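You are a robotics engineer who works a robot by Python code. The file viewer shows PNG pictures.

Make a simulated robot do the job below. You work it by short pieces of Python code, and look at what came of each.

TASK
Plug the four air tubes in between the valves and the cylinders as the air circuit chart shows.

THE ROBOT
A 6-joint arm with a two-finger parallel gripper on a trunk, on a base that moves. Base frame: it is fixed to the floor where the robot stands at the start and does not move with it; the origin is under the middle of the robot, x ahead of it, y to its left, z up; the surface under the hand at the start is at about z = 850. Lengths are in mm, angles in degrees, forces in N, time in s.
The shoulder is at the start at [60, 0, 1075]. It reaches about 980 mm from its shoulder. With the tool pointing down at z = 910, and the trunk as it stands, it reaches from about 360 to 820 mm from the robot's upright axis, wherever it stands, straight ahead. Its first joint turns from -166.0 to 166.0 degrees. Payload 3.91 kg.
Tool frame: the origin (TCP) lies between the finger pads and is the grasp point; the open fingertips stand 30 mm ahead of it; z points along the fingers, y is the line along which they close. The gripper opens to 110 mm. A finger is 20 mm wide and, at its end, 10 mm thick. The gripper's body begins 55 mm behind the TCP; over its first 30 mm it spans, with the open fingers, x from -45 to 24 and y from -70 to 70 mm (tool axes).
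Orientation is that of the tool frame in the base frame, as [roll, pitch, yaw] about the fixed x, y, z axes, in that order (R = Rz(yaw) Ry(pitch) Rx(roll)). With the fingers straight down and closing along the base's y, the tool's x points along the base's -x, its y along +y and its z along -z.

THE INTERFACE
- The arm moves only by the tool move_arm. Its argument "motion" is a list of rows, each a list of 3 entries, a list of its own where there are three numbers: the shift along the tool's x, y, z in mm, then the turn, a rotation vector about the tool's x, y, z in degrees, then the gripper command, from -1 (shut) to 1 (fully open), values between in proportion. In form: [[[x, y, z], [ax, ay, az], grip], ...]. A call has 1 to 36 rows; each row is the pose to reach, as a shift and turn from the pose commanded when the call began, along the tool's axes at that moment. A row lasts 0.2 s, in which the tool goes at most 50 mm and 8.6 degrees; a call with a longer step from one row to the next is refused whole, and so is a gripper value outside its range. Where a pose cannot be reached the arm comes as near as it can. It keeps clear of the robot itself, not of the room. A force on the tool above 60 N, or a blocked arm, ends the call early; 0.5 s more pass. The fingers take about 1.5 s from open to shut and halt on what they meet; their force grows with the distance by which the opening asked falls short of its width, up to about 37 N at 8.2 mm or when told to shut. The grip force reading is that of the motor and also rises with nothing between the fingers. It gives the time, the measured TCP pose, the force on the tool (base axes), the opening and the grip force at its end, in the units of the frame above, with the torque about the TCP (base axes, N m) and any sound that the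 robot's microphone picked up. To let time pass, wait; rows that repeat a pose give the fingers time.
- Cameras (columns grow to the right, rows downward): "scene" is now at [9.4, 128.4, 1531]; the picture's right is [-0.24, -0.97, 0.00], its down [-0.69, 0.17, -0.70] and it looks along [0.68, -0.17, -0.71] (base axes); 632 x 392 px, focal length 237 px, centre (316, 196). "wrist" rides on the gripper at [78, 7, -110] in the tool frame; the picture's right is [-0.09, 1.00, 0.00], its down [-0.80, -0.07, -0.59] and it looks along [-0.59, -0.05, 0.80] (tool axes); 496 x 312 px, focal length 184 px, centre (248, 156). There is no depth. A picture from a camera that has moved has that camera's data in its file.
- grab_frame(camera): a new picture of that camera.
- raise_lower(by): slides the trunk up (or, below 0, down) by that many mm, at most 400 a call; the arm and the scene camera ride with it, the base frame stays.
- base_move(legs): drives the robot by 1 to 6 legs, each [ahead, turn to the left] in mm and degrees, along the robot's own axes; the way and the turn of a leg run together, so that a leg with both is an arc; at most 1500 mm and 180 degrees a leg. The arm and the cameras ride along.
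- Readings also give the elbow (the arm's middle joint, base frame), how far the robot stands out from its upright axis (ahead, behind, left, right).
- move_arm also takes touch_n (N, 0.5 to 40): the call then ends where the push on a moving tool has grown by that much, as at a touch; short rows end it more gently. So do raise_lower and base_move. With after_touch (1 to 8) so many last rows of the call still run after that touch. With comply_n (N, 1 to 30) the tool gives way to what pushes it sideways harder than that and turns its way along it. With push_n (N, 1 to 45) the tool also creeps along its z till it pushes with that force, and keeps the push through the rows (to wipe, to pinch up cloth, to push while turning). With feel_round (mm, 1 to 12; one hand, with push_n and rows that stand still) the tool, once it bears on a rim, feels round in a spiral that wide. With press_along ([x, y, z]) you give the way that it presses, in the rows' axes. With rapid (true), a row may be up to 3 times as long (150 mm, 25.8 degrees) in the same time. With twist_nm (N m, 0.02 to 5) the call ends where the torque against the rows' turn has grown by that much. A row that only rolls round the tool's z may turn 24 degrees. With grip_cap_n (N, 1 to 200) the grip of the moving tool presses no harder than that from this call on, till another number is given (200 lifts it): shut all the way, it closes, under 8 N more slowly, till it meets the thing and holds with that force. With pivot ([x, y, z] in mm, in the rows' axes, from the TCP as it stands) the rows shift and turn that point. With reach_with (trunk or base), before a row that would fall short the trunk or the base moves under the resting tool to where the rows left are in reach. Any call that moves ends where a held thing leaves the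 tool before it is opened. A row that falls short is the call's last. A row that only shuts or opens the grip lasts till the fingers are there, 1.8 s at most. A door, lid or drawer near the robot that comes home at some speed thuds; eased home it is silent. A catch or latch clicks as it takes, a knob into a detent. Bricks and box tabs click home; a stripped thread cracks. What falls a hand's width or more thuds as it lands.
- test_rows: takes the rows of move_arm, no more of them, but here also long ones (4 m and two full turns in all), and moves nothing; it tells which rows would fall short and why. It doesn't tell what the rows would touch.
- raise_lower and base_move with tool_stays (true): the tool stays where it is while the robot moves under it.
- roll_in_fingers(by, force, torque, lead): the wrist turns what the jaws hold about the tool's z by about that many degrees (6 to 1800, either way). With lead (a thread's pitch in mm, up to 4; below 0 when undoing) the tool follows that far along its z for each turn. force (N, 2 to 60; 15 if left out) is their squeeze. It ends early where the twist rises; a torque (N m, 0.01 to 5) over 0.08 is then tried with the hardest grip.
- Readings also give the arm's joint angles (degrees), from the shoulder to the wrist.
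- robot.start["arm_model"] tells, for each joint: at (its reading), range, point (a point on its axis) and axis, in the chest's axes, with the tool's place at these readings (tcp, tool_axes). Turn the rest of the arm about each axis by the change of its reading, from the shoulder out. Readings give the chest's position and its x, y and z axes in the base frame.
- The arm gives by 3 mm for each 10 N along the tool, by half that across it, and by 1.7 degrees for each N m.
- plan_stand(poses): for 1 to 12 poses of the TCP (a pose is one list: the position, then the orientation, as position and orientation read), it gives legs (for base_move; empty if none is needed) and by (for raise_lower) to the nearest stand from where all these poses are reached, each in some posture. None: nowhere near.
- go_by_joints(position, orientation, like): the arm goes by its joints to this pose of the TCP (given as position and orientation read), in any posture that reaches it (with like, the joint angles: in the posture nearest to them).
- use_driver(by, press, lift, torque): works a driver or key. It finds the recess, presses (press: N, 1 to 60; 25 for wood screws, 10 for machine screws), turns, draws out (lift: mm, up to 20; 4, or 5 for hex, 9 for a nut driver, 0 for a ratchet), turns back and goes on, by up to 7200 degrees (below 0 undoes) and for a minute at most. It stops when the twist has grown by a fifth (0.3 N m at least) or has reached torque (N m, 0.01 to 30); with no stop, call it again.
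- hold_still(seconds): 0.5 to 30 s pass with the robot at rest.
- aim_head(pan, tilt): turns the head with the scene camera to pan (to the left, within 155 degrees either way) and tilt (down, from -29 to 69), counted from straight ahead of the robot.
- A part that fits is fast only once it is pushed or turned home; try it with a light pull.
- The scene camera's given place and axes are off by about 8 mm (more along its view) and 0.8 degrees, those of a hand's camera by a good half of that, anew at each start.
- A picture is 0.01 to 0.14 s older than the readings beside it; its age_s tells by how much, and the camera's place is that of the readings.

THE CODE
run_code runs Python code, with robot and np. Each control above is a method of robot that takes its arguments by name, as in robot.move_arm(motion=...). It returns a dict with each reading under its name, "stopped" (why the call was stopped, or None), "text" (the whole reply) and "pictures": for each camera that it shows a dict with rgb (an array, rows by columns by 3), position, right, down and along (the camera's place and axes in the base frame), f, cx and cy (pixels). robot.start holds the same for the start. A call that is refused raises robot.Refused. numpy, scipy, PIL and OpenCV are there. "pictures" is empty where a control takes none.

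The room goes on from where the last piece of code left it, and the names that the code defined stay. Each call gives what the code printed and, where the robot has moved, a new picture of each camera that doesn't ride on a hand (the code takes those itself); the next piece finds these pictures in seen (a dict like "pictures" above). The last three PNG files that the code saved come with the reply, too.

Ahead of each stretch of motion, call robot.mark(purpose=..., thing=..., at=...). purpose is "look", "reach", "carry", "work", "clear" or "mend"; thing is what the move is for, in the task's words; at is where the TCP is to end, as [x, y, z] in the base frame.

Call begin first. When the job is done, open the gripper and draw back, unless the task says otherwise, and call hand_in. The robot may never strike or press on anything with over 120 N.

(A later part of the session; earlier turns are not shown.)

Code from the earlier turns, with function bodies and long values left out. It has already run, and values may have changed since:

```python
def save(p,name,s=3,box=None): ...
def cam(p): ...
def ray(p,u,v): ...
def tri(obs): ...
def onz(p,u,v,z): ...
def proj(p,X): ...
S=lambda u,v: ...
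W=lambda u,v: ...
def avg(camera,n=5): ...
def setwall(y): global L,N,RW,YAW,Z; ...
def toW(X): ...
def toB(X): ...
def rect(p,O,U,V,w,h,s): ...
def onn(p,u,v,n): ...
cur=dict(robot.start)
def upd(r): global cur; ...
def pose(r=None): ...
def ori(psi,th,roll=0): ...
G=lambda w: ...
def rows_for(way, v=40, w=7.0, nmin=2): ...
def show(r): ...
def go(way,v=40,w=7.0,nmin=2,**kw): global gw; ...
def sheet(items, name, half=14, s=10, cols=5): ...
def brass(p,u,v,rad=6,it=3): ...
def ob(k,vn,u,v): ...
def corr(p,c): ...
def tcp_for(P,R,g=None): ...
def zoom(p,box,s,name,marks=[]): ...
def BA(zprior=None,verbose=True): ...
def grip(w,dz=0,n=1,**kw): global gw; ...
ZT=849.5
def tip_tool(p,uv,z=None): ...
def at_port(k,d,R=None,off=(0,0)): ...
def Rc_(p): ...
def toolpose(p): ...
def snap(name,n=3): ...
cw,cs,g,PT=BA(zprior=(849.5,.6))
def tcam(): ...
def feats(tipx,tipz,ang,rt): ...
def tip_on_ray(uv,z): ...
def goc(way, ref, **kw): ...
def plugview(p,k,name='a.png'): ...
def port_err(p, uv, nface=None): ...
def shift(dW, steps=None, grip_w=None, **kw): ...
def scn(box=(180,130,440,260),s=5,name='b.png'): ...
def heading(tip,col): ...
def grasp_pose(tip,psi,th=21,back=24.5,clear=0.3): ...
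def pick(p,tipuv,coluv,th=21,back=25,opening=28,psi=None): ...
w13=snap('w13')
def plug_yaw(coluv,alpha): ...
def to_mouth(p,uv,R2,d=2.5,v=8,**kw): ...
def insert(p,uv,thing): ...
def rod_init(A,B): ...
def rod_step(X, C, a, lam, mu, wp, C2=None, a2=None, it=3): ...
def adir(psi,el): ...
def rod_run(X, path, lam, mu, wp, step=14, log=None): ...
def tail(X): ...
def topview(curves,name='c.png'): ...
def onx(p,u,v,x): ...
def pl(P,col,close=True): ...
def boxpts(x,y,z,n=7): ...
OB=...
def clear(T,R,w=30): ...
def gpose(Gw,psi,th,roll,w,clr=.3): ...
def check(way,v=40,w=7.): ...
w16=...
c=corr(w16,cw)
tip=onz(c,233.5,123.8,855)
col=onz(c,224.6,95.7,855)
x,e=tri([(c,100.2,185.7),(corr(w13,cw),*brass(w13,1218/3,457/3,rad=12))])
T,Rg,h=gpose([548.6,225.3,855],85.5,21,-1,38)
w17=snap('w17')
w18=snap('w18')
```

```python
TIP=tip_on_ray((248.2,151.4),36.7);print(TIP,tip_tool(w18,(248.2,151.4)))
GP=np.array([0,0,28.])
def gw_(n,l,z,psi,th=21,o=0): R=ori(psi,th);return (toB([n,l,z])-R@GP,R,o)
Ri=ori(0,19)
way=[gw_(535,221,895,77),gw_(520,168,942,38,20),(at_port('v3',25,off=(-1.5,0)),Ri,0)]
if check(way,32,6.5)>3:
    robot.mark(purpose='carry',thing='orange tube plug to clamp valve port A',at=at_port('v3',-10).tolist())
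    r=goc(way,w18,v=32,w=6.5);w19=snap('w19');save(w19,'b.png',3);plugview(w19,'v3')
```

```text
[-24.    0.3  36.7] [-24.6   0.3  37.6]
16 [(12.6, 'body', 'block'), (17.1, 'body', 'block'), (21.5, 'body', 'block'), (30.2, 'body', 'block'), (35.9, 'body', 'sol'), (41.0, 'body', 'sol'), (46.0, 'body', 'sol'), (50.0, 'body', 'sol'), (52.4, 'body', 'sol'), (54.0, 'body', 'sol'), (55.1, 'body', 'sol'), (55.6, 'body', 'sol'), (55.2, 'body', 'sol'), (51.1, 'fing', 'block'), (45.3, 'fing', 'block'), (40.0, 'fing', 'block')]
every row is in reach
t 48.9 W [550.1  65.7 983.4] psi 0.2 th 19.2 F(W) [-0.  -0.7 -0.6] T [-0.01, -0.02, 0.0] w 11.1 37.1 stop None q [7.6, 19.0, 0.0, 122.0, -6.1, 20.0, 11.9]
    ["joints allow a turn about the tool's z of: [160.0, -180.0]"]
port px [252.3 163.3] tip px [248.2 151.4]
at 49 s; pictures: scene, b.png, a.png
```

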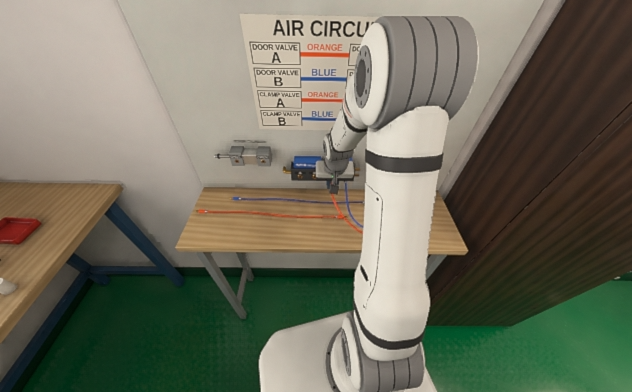

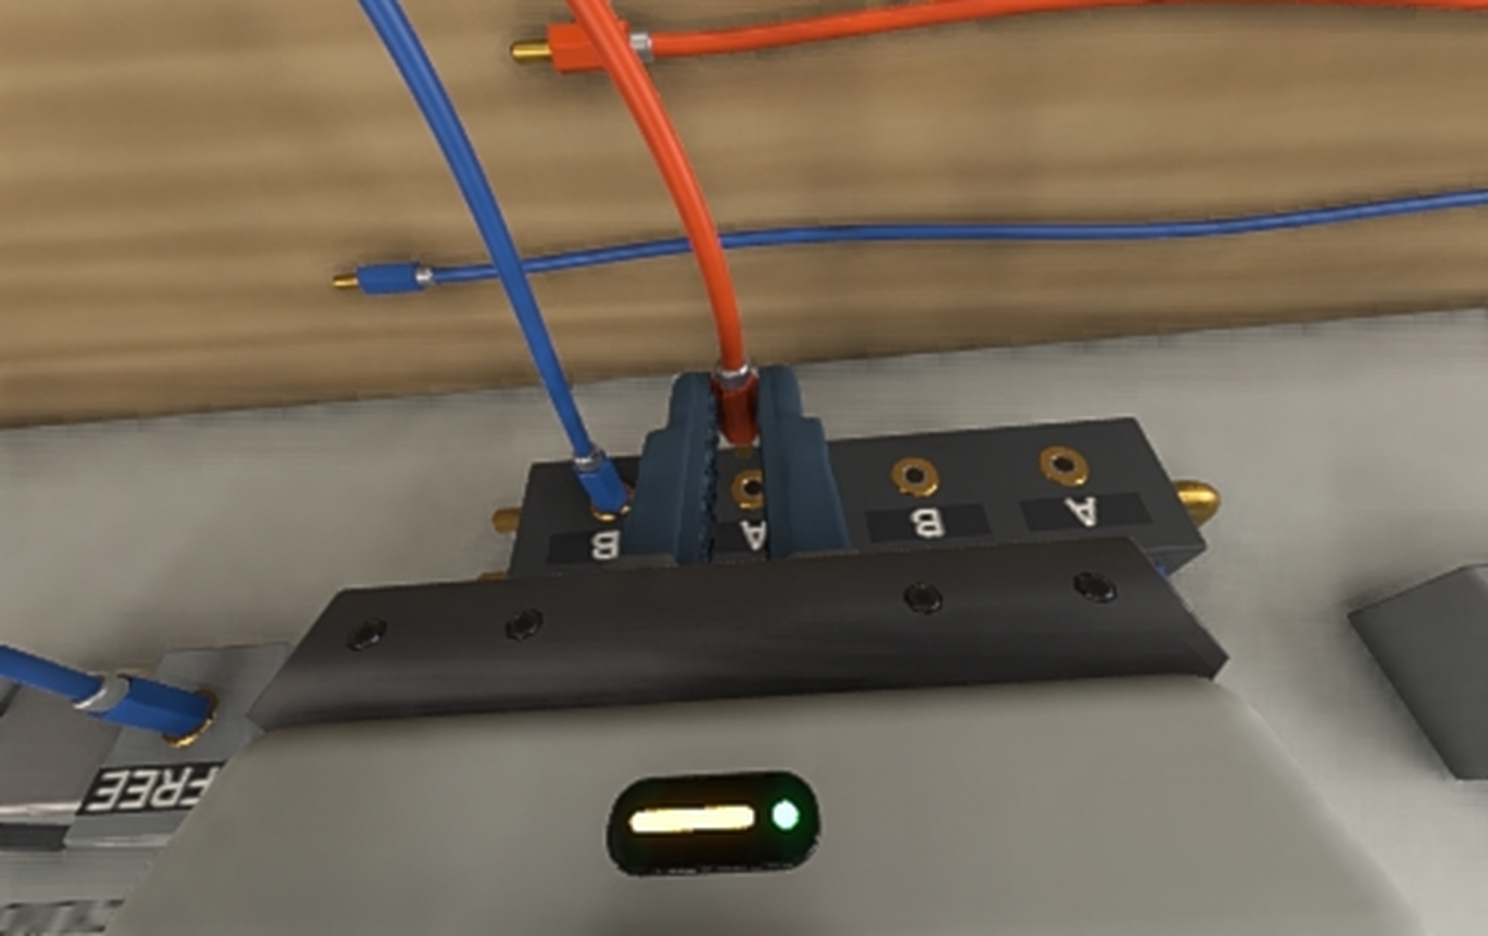

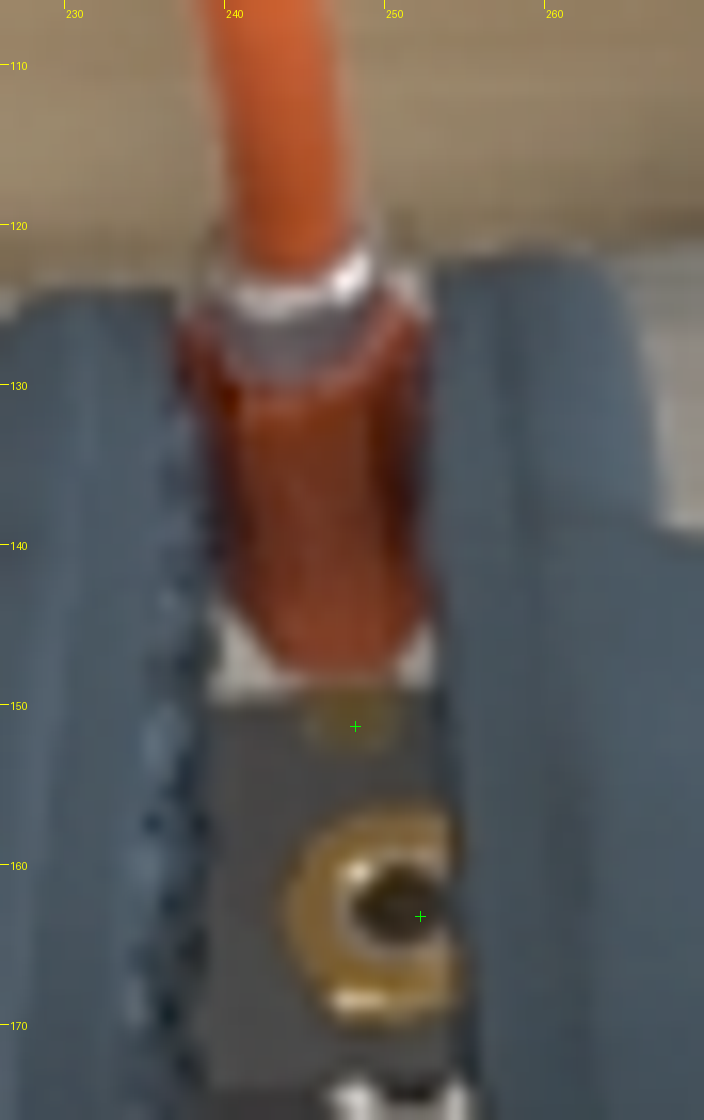

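```python
TIP=tip_on_ray((248.0,151.1),37.0);yw=plug_yaw((244.2,120.5),21)[0];print(TIP,yw)
r=to_mouth(w19,(251.1,162.6),ori(-yw,21));w20=snap('w20');plugview(w20,'v3')
```

```text
[-23.8   0.1  37. ] -0.27383148756088804
port [609.7  67.9 954.4]
t 50.0 W [569.9  68.2 981.4] psi 0.2 th 20.8 F(W) [ 1.1 -0.6  0.1] T [0.01, 0.03, 0.0] w 11.1 37.0 stop None q [7.6, 21.0, 0.0, 119.7, -7.0, 18.7, 12.8]
    ["joints allow a turn about the tool's z of: [160.0, -180.0]"]
port px [249.3 154.6] tip px [248.  151.1]
at 50 s; pictures: scene, a.png
```

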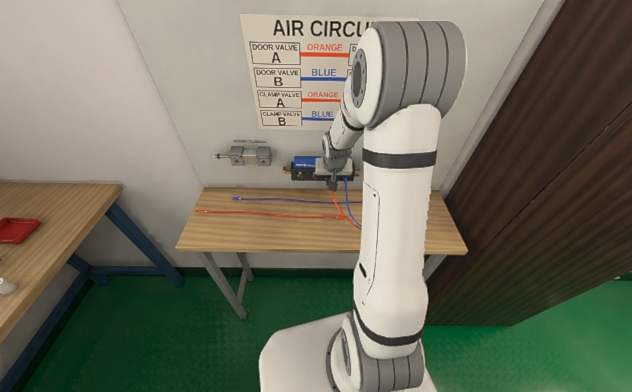

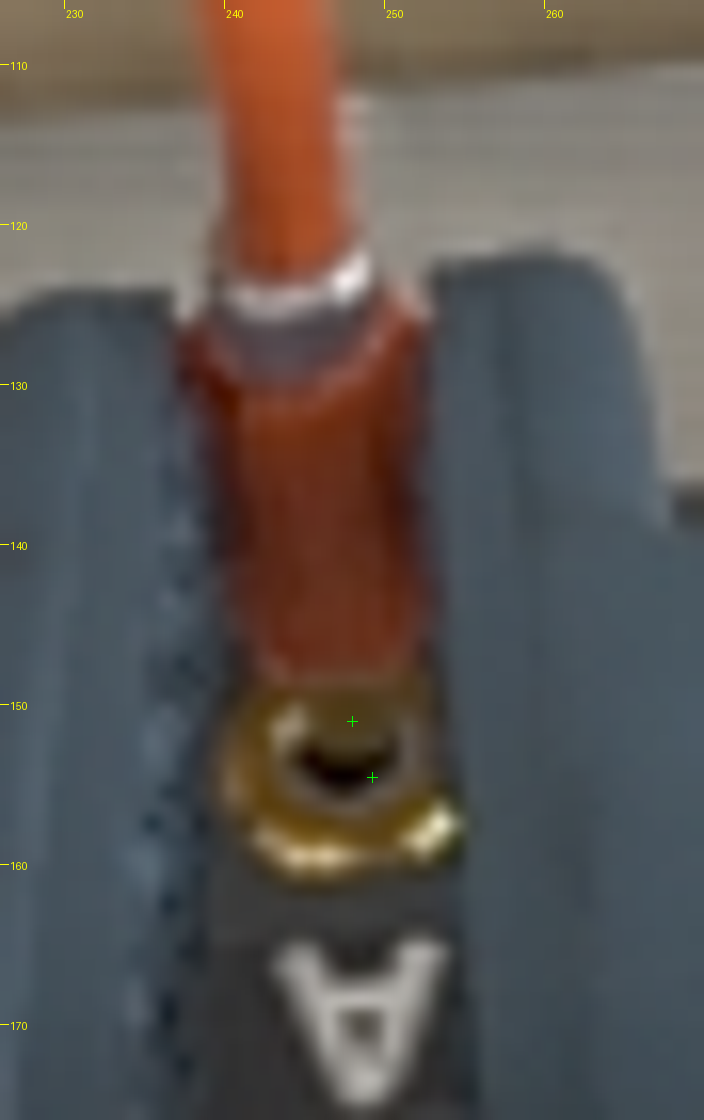

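```python
ok=insert(w20,(247.6,152.7),'orange tube plug into clamp valve port A');w21=snap('w21');plugview(w21,'v3');sc=scn((180,130,480,260),4)
```

```text
err [ 4.  -0.6 -0.8]
t 51.5 W [574.6  67.  980.2] psi 0.2 th 21.0 F(W) [-0.1 -0.2  2.6] T [-0.04, -0.11, 0.04] w 11.1 37.2 stop stopped in row 4: the force on the tool changed by as much as was asked; the commanded pose now lies on the row's line, as far along as the tool got q [7.7, 21.5, 0.0, 119.0, -7.0, 18.6, 12.6]
    ["joints allow a turn about the tool's z of: [160.0, -180.0]", "stopped in row 4: the force on the tool changed by as much as was asked; the commanded pose now lies on the row's line, as far along as the tool got"]
did not enter freely
port px [248.9 151. ] tip px [248.  151.1]
at 52 s; pictures: scene, a.png, b.png
```

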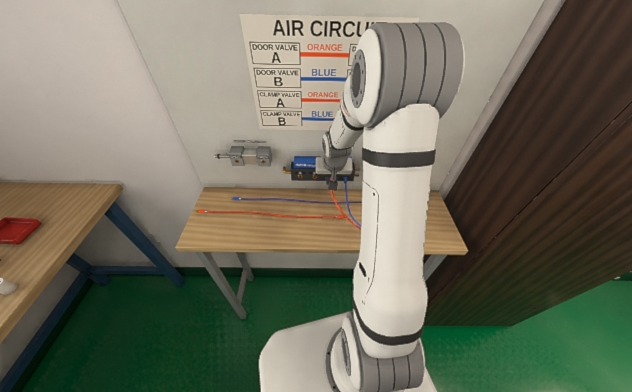

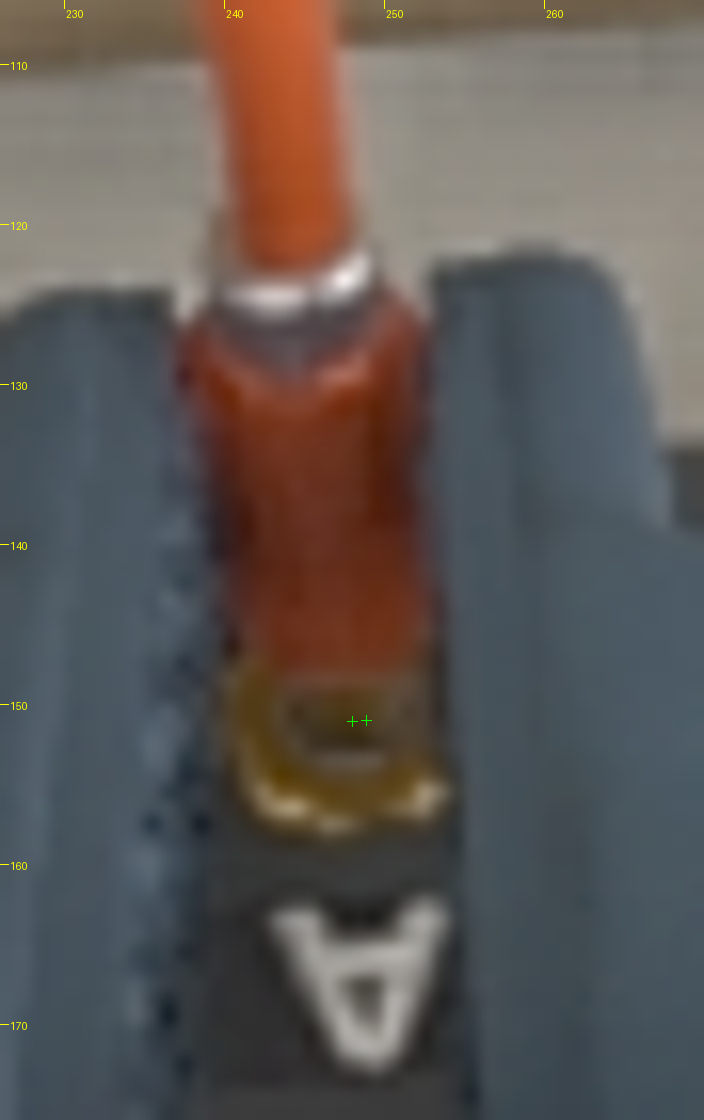

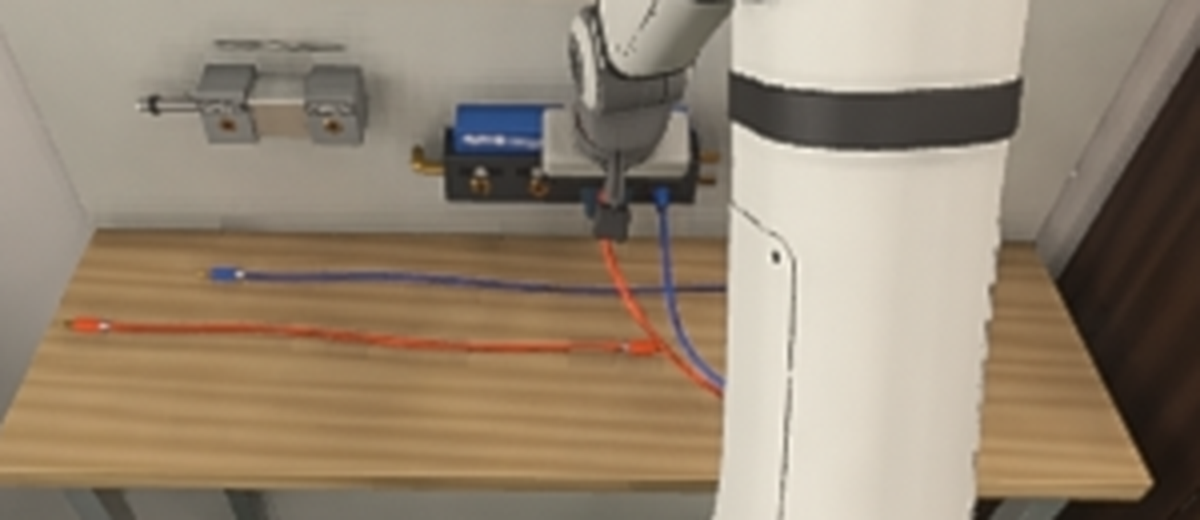

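```python
r=shift([[0.5,0,1.1],[6,0,1.1]],[1,3],touch_n=8);w22=snap('w22');plugview(w22,'v3')
```

```text
t 52.7 W [578.4  68.5 981.5] psi 0.3 th 20.6 F(W) [-3.1 -1.   1. ] T [-0.02, 0.05, -0.02] w 11.1 36.9 stop None q [7.8, 22.0, 0.0, 117.9, -6.5, 19.6, 12.1]
    ["joints allow a turn about the tool's z of: [160.0, -180.0]"]
port px [248.9 148.4] tip px [248.  151.1]
at 53 s; pictures: scene, a.png
```

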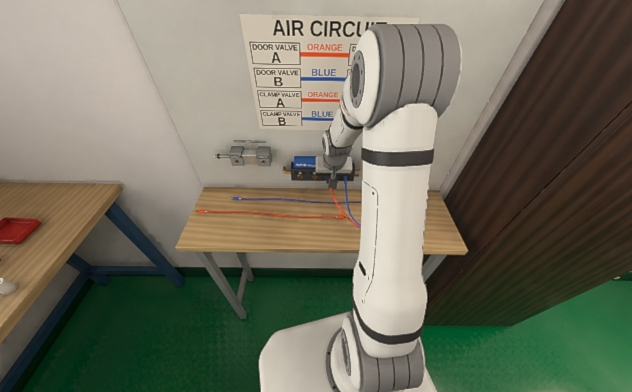

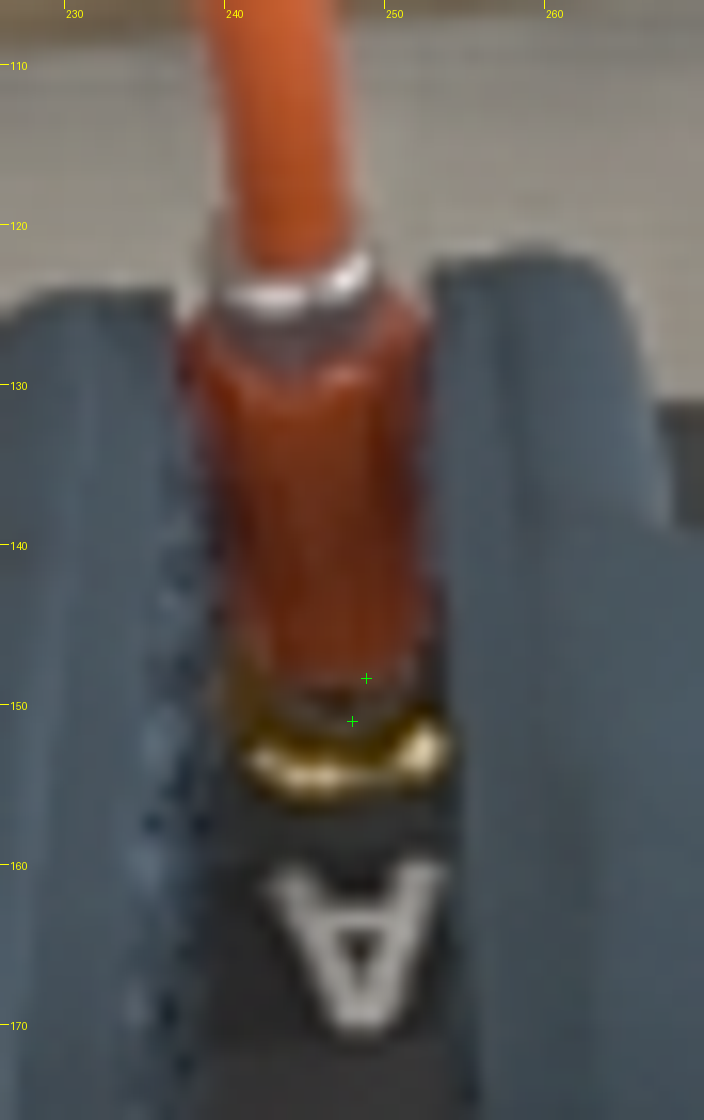

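```python
def home(d=13.5,side=(0,0)):
    r=shift([[d,*side]],[max(2,int(d/2))],touch_n=24)
    if 'snap' not in r['text']: print('no snap');return False
    f=-toW(r['ft_force'])[0];b=(f+7)/2.2
    r=shift([[-b,0,0],[-b,0,0]],[3,2]);return True
ok=home(13.5,(-.2,.2));w23=snap('w23');plugview(w23,'v3')
```

```text
t 54.2 W [586.9  67.9 982.5] psi 0.1 th 19.9 F(W) [-17.9  -2.5   1.5] T [0.05, 0.31, -0.07] w 11.1 36.4 stop None q [7.8, 23.2, 0.0, 115.8, -6.2, 21.4, 11.8]
    ["joints allow a turn about the tool's z of: [160.0, -180.0]", 'heard: snap']
t 55.3 W [585.4  67.6 980.1] psi 0.4 th 21.0 F(W) [ 5.3  1.5 -3.6] T [0.03, -0.03, 0.04] w 11.1 37.2 stop None q [8.0, 22.4, 0.0, 117.2, -6.0, 19.5, 11.5]
    ['mean force: [4.66, 0.08, -2.69]', "joints allow a turn about the tool's z of: [160.0, -180.0]"]
port px [248.5 144.7] tip px [248.  151.1]
at 55 s; pictures: scene, a.png
```

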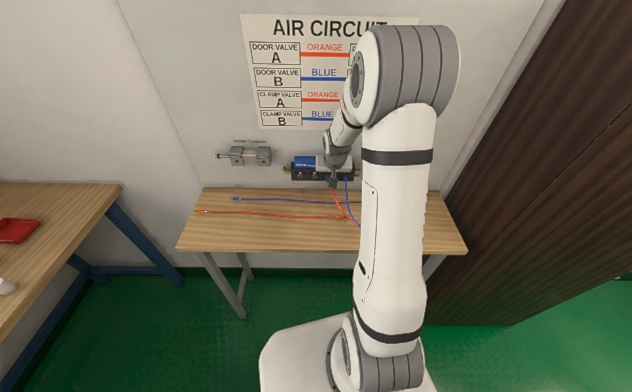

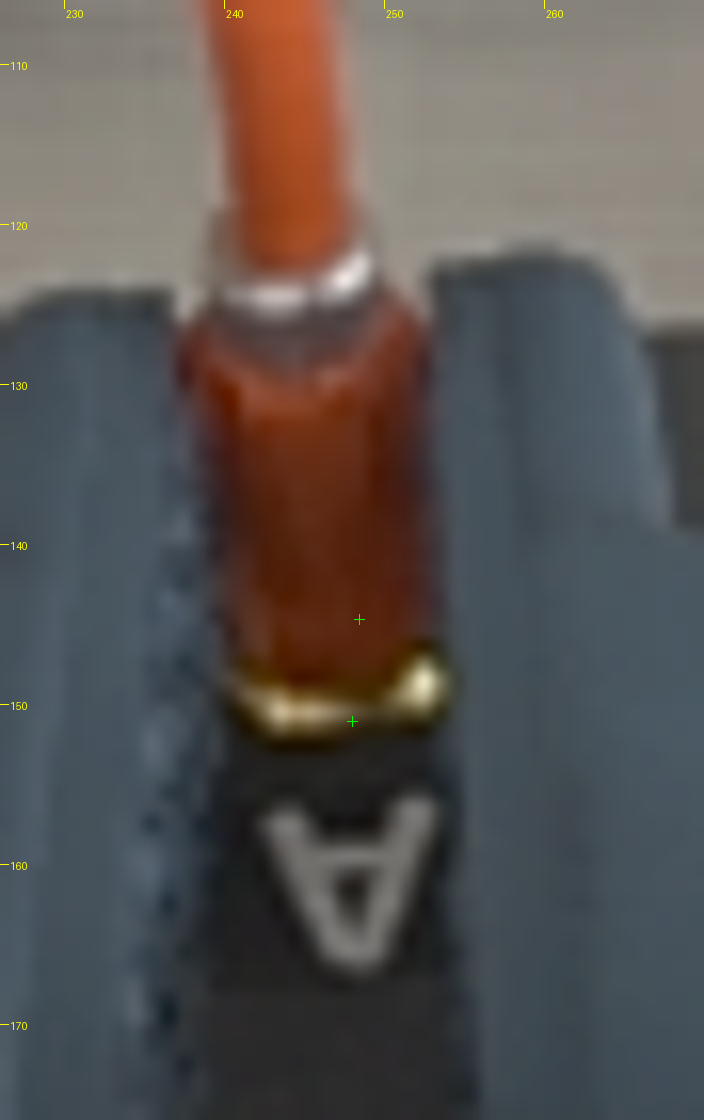

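```python
robot.mark(purpose='clear',thing='orange tube plug in clamp valve port A',at=(pose()[0]+45*Z-22*N).tolist())
r=shift([[2,0,-.7]],[1],grip_w=28);gw=28
p0,R0=pose()
way=[(p0+45*Z-25*N,R0,28),(toB([520,-50,1090]),ori(-15,21),30),(toB([495,-235,1060]),ori(-50,21),32)]
if check(way)>3:
    robot.mark(purpose='reach',thing='orange tube, free plug',at=toB([520,-285,882]).tolist())
    r=go(way);w24=snap('w24');save(w24,'a.png',3)
```

```text
t 56.2 W [586.  68. 980.] psi 0.1 th 21.0 F(W) [-0.2 -0.1 -0.9] T [0.03, 0.0, 0.02] w 28.7 0.2 stop None q [7.9, 22.5, 0.0, 117.1, -6.1, 19.7, 11.8]
    ["joints allow a turn about the tool's z of: [160.0, -180.0]"]
12 [(14.9, 'fing', 'block'), (29.8, 'fing', 'block'), (45.7, 'fing', 'sol'), (60.7, 'fing', 'sol'), (75.6, 'fing', 'sol'), (76.6, 'fing', 'rcyl'), (71.3, 'fing', 'rcyl'), (74.4, 'fing', 'rcyl'), (77.4, 'fing', 'rcyl'), (79.6, 'fing', 'rcyl'), (81.0, 'fing', 'rcyl'), (82.8, 'fing', 'rcyl')]
every row is in reach
t 59.1 W [ 490.2 -235.7 1062.9] psi -50.1 th 21.0 F(W) [0.7 0.3 0.1] T [0.0, -0.02, 0.0] w 31.1 0.0 stop None q [41.0, 12.1, 0.0, 117.0, -15.5, 32.4, 35.2]
    ["joints allow a turn about the tool's z of: [130.0, -200.0]"]
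at 59 s; pictures: scene, a.png
```

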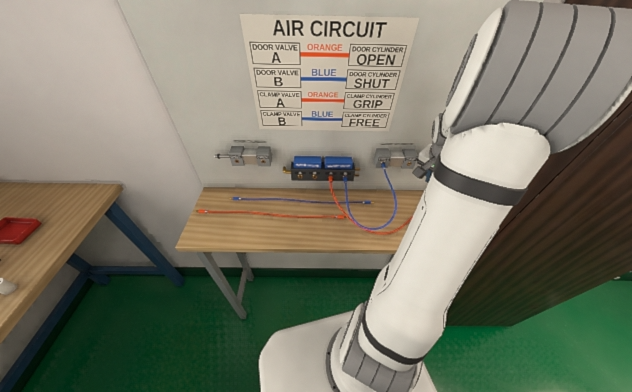

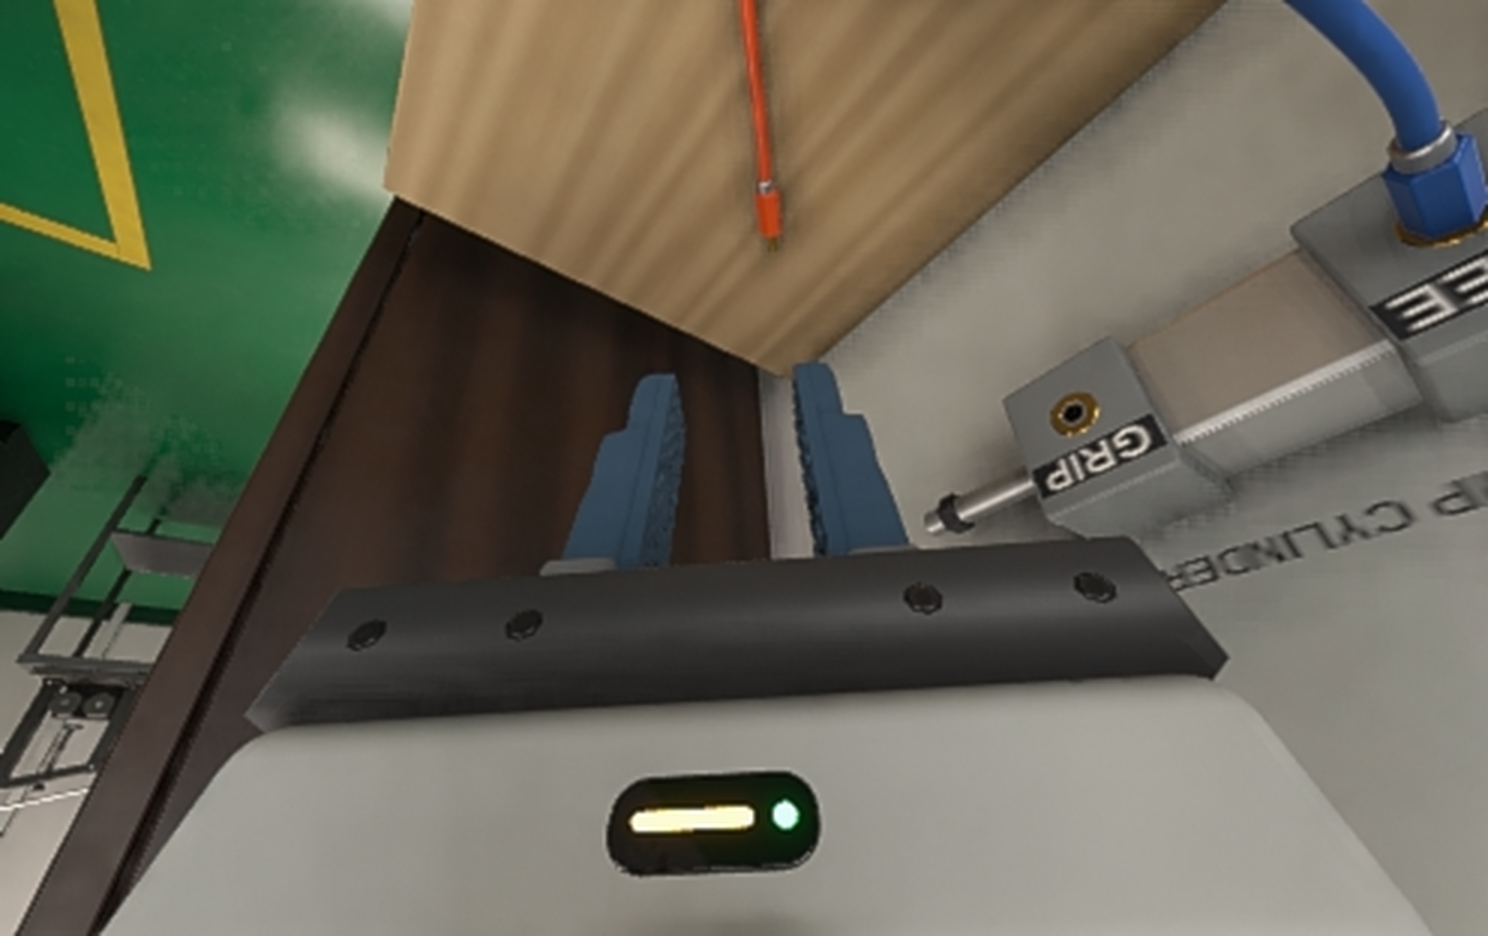

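```python
sc=scn((235,5,425,140),6,'c.png');sc24=sc
c=corr(w24,cw);tip=onz(c,773/3,249/3,855);col=onz(c,765.5/3,185/3,855);psi=heading(tip,col);print(toW(tip),toW(col),psi)
print('GRIP',onn(c,*brass(w24,1075/3,414/3,rad=11),609.7))
OB['door']=((250,700),(-600,-385),(0,2000))
T,Rg,a=grasp_pose(tip,psi,21,25)
way=[(T+36*Z-6*a,Rg,30)]
if check(way)>3:
    r=goc(way,w24);w25=snap('w25');zoom(w25,(215,80,275,140),14,'b.png')
```

```text
[ 567. -293.  855.] [ 539.6 -264.7  855. ] -45.925565698518206
GRIP [ 609.7 -196.5 1022.4]
5 [(75.2, 'body', 'rcyl'), (48.4, 'body', 'rcyl'), (34.1, 'body', 'rcyl'), (27.3, 'body', 'rcyl'), (24.4, 'body', 'rcyl')]
every row is in reach
t 60.8 W [ 539.5 -262.6  911.9] psi -46.0 th 21.0 F(W) [-0.1  0.8  0.5] T [0.01, 0.01, -0.01] w 30.4 0.0 stop None q [42.0, 32.8, 0.0, 113.4, -25.1, 15.1, 41.6]
    ["joints allow a turn about the tool's z of: [130.0, -210.0]"]
at 61 s; pictures: scene, c.png, b.png
```

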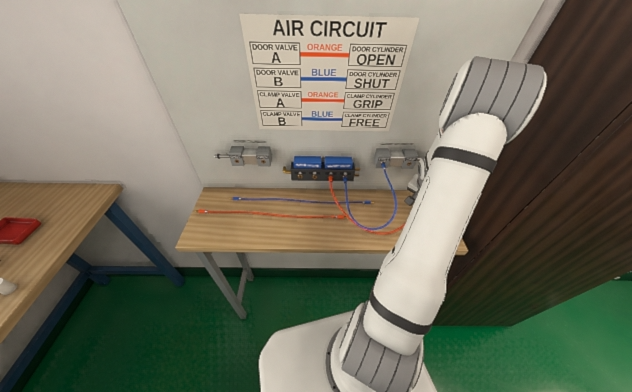

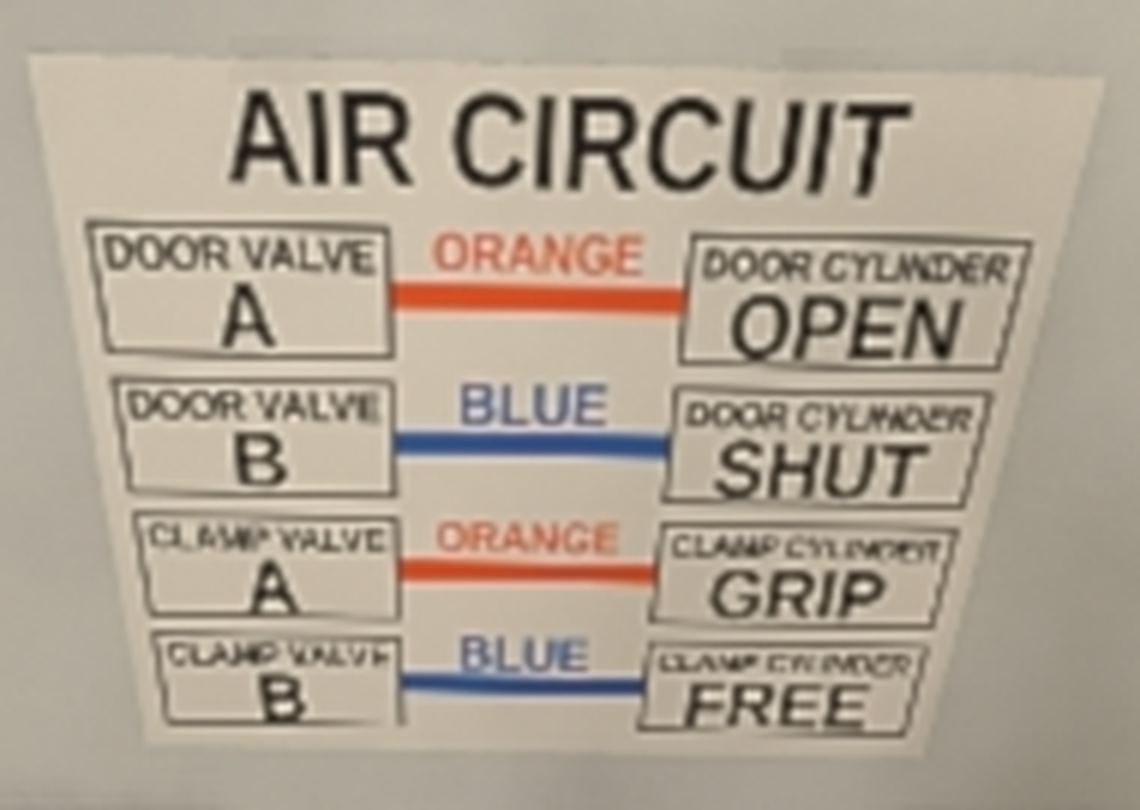

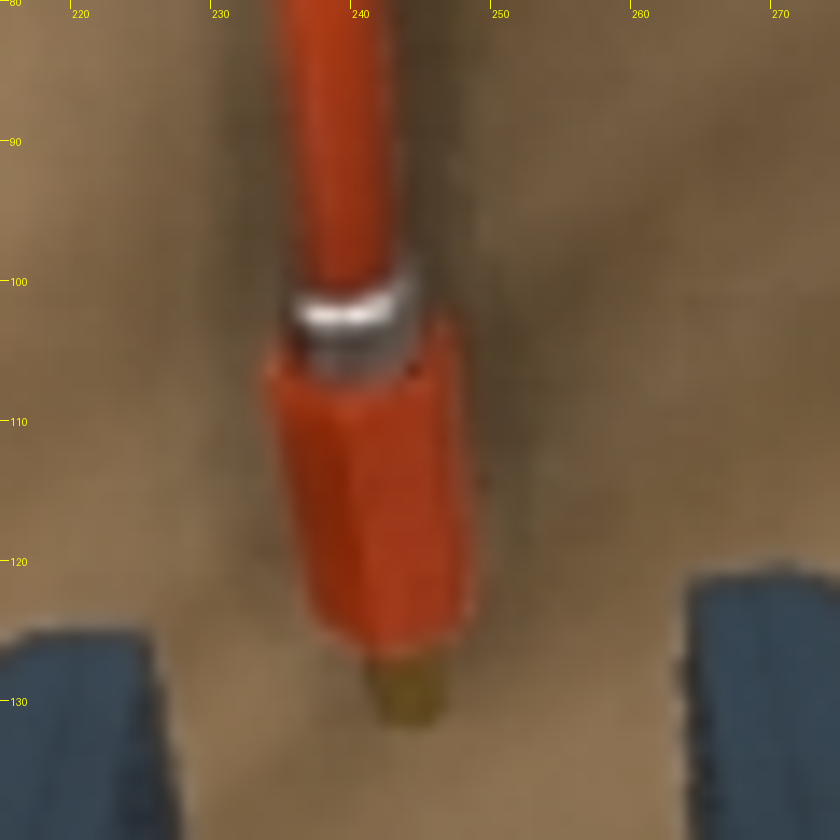

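```python
print(toW(w24['tp']),toW(w24['rp']),toW(w25['tp']),toW(w25['rp']))
r=pick(w25,(244.4,130.2),(239.9,102.3))
r=grip(0);w26=snap('w26');plugview(w26,'cr2')
```

```text
[ 491.2 -234.5 1062.1] [ 490.2 -235.7 1062.9] [ 540.  -263.1  911.3] [ 539.5 -262.6  911.9]
psi -45.03485647858621 T [ 540.9 -268.5  881.4]
t 62.8 W [ 539.8 -269.8  883.3] psi -45.5 th 20.9 F(W) [-0.6  0.  -0.3] T [0.0, 0.01, 0.01] w 28.5 0.1 stop None q [42.7, 36.6, 0.0, 112.8, -29.6, 12.0, 45.1]
    ["joints allow a turn about the tool's z of: [130.0, -220.0]"]
t 63.6 W [ 541.8 -269.8  882.8] psi -45.3 th 21.2 F(W) [0.  1.9 1.7] T [-0.03, -0.01, 0.03] w 10.4 36.6 stop None q [42.6, 36.6, 0.0, 112.8, -31.0, 12.0, 46.4]
    ['mean force: [0.54, 0.35, 0.37]', "joints allow a turn about the tool's z of: [130.0, -220.0]"]
port px [591.4 510.7] tip px [248.  151.1]
at 64 s; pictures: scene, a.png
```

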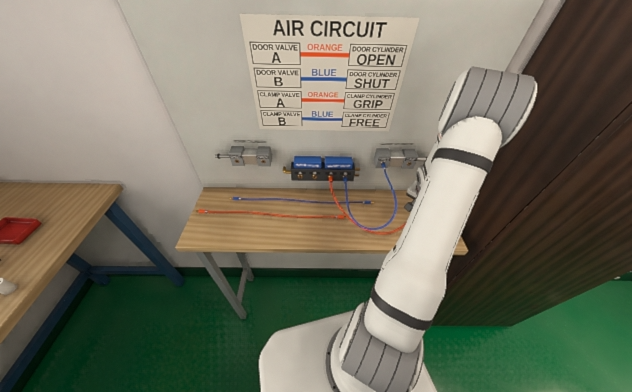

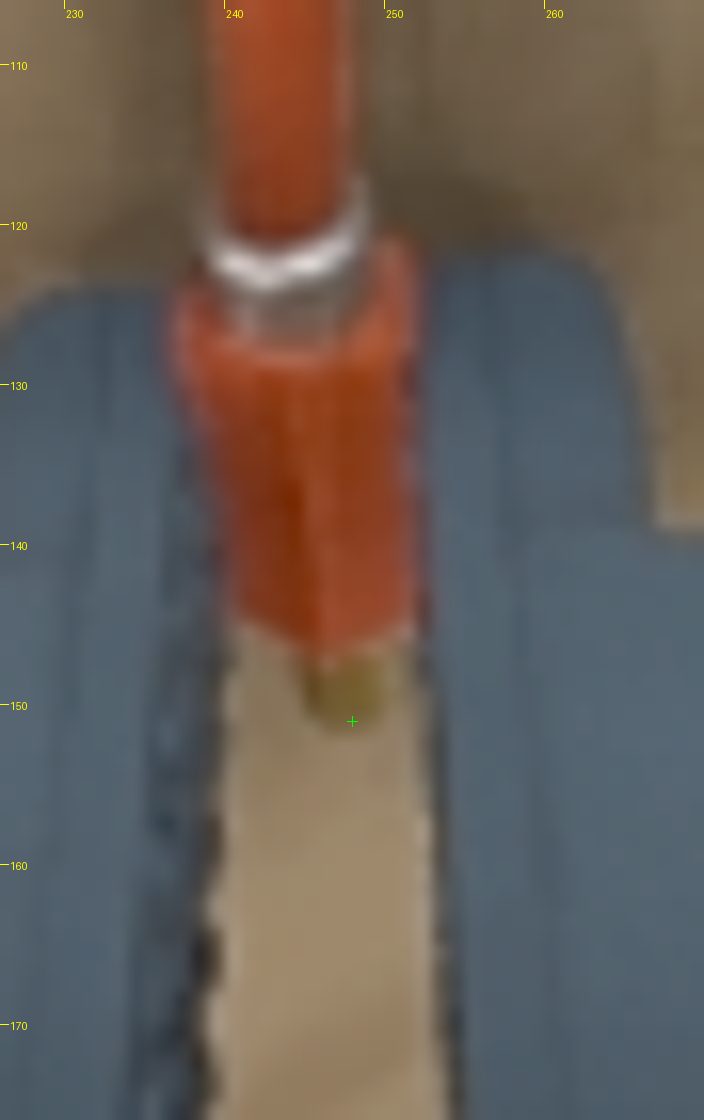

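```python
print(cur['chest position'],toW(w26['tp']),tip_tool(w26,(247.4,149.6),ZT+6.2))
TIP=tip_on_ray((247.4,149.6),37.0);print(TIP)
PT['cr2']=toB([610,-196.7,1022]);Ri=ori(0,19)
way=[gw_(535,-262,905,-39),gw_(530,-218,995,-14,20),(at_port('cr2',25),Ri,0)]
if check(way,32,6.5)>3:
    robot.mark(purpose='carry',thing='orange tube plug to clamp cylinder GRIP port',at=at_port('cr2',-10).tolist())
    r=goc(way,w26,v=32,w=6.5);w27=snap('w27');save(w27,'b.png',3);plugview(w27,'cr2')
```

```text
[0.5, 0.1, 1075.3] [ 541.3 -269.6  882.9] [-22.7  -0.3  38. ]
[-22.   -0.3  37. ]
9 [(29.3, 'body', 'rcyl'), (29.7, 'body', 'rcyl'), (33.2, 'body', 'rcyl'), (39.4, 'body', 'rcyl'), (47.3, 'body', 'rcyl'), (60.3, 'body', 'rcyl'), (62.5, 'fing', 'rcyl'), (49.9, 'fing', 'rcyl'), (38.1, 'fing', 'rcyl')]
every row is in reach
t 65.9 W [ 553.1 -195.1 1050.1] psi 0.0 th 18.8 F(W) [-0.5  0.1 -0.4] T [0.02, 0.0, -0.01] w 10.4 37.4 stop None q [40.7, 18.6, 0.0, 109.5, 14.4, 35.9, -36.8]
    ["joints allow a turn about the tool's z of: [210.0, -130.0]"]
port px [248.8 163. ] tip px [247.4 149.6]
at 66 s; pictures: scene, b.png, a.png
```

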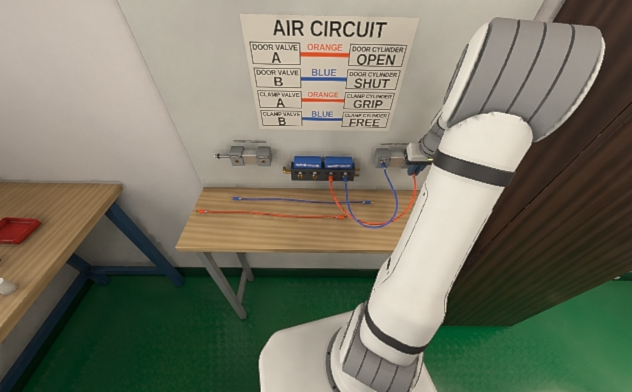

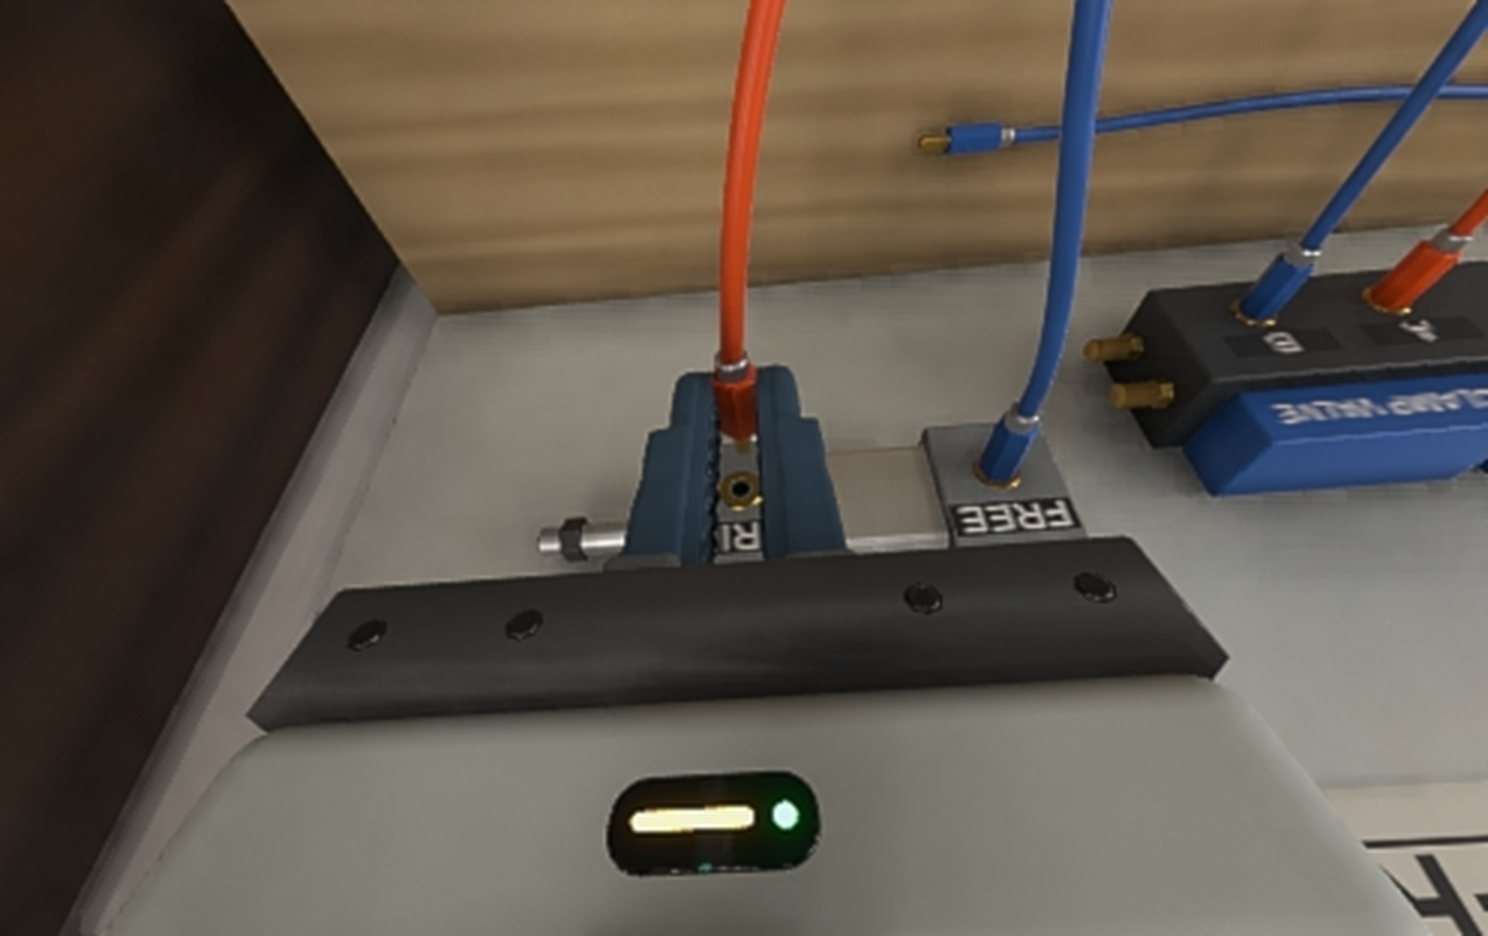

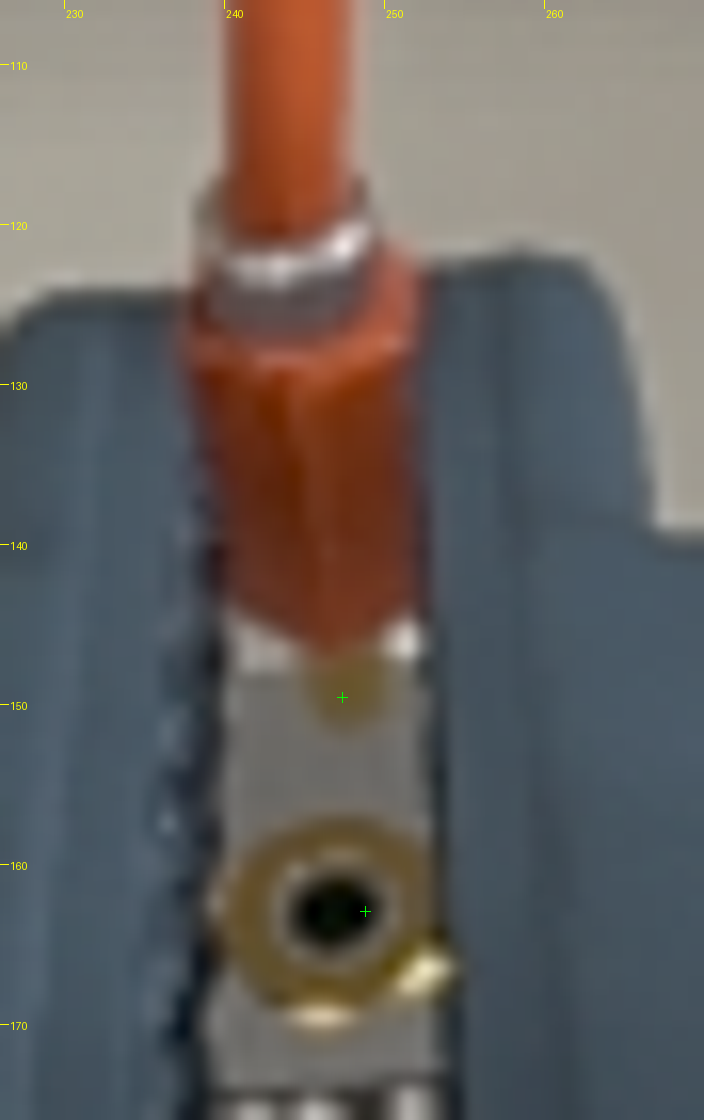

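```python
TIP=tip_on_ray((247.7,149.5),37.2);yw=plug_yaw((243.9,118.5),21)[0];print(TIP,yw)
r=to_mouth(w27,(246.9,162.9),ori(-yw,21));w28=snap('w28');plugview(w28,'cr2')
```

```text
[-22.   -0.   37.2] -0.3583409430254487
port [ 609.7 -198.7 1021.9]
t 66.9 W [ 572.7 -199.1 1049.1] psi 0.3 th 21.1 F(W) [ 0.1 -0.3  0. ] T [-0.01, 0.0, -0.01] w 10.4 36.6 stop None q [40.2, 20.2, 0.0, 107.5, 15.9, 34.1, -37.8]
    ["joints allow a turn about the tool's z of: [210.0, -130.0]"]
port px [250.8 150.7] tip px [247.7 149.5]
at 67 s; pictures: scene, a.png
```

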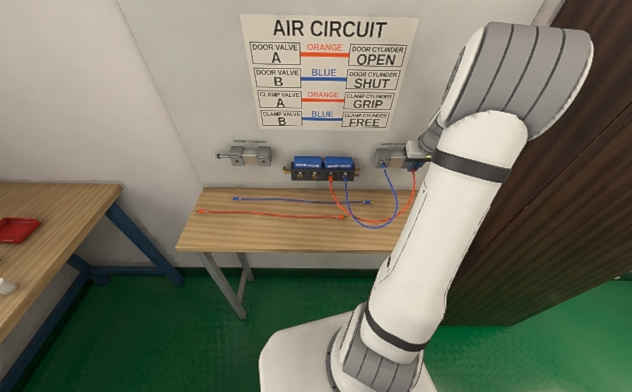

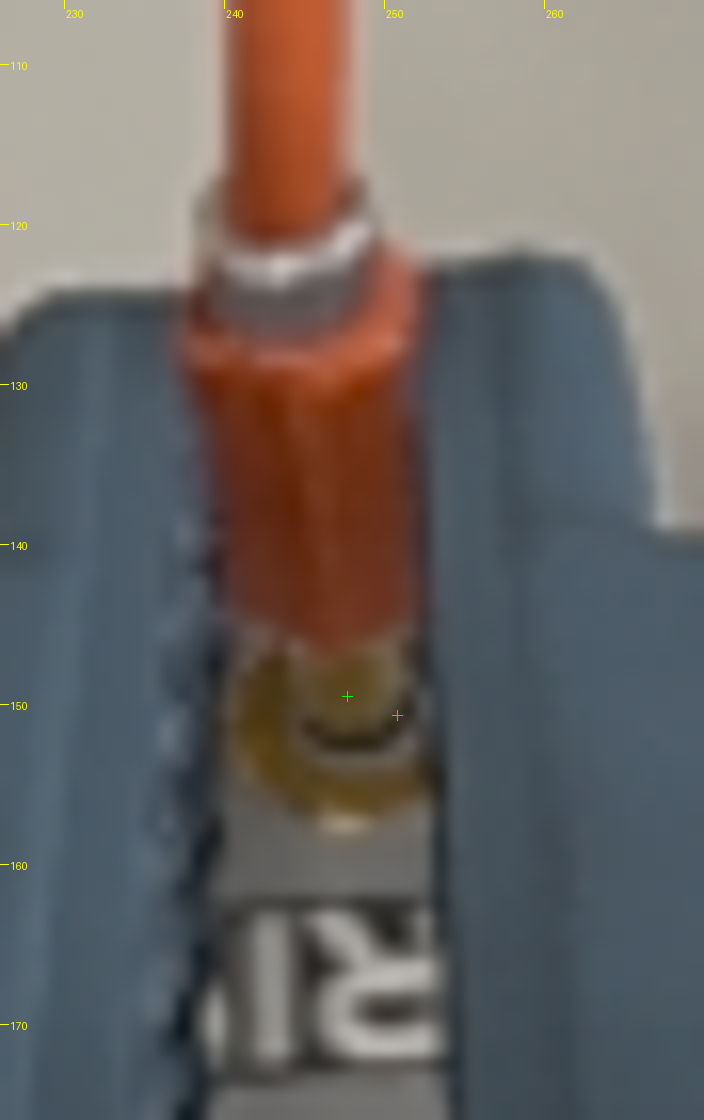

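```python
def insert(p,uv,thing,dz=.5,en=None):
    e=port_err(p,uv);print('err',e);e[2]+=dz
    robot.mark(purpose='work',thing=thing,at=(pose()[0]+toB(e+[11,0,0])).tolist())
    r=shift([e-[min(1.5,e[0]/2),0,0],e+[5,0,0]],[1,3],touch_n=7)
    if r['stopped'] or toW(r['ft_force'])[0]<-5: print('did not enter freely');return False
    return home()
ok=insert(w28,(248.3,150.3),'orange tube plug into clamp cylinder GRIP port');w29=snap('w29');plugview(w29,'cr2');sc=scn()
```

```text
err [ 3.6  0.4 -1.5]
t 68.0 W [ 579.1 -198.2 1049.3] psi 0.4 th 20.9 F(W) [-3.   0.3  0. ] T [0.02, 0.07, -0.01] w 10.1 36.8 stop None q [39.9, 21.0, 0.0, 106.4, 15.5, 34.5, -37.1]
    ["joints allow a turn about the tool's z of: [210.0, -130.0]"]
t 69.5 W [ 588.3 -198.5 1049.6] psi 0.2 th 20.3 F(W) [-14.2  -1.7  -2.3] T [0.11, 0.37, -0.05] w 10.1 36.7 stop None q [39.2, 22.5, 0.0, 104.0, 14.1, 36.0, -35.1]
    ["joints allow a turn about the tool's z of: [210.0, -130.0]", 'heard: snap']
t 70.5 W [ 588.  -196.8 1048.3] psi 0.3 th 21.5 F(W) [5.9 0.2 0.8] T [-0.04, -0.17, 0.01] w 10.1 36.9 stop None q [39.5, 21.7, 0.0, 105.4, 15.7, 34.2, -36.9]
    ['mean force: [6.36, -1.37, 0.19]', "joints allow a turn about the tool's z of: [210.0, -130.0]"]
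port px [248.5 142.6] tip px [247.7 149.5]
at 71 s; pictures: scene, a.png, b.png
```

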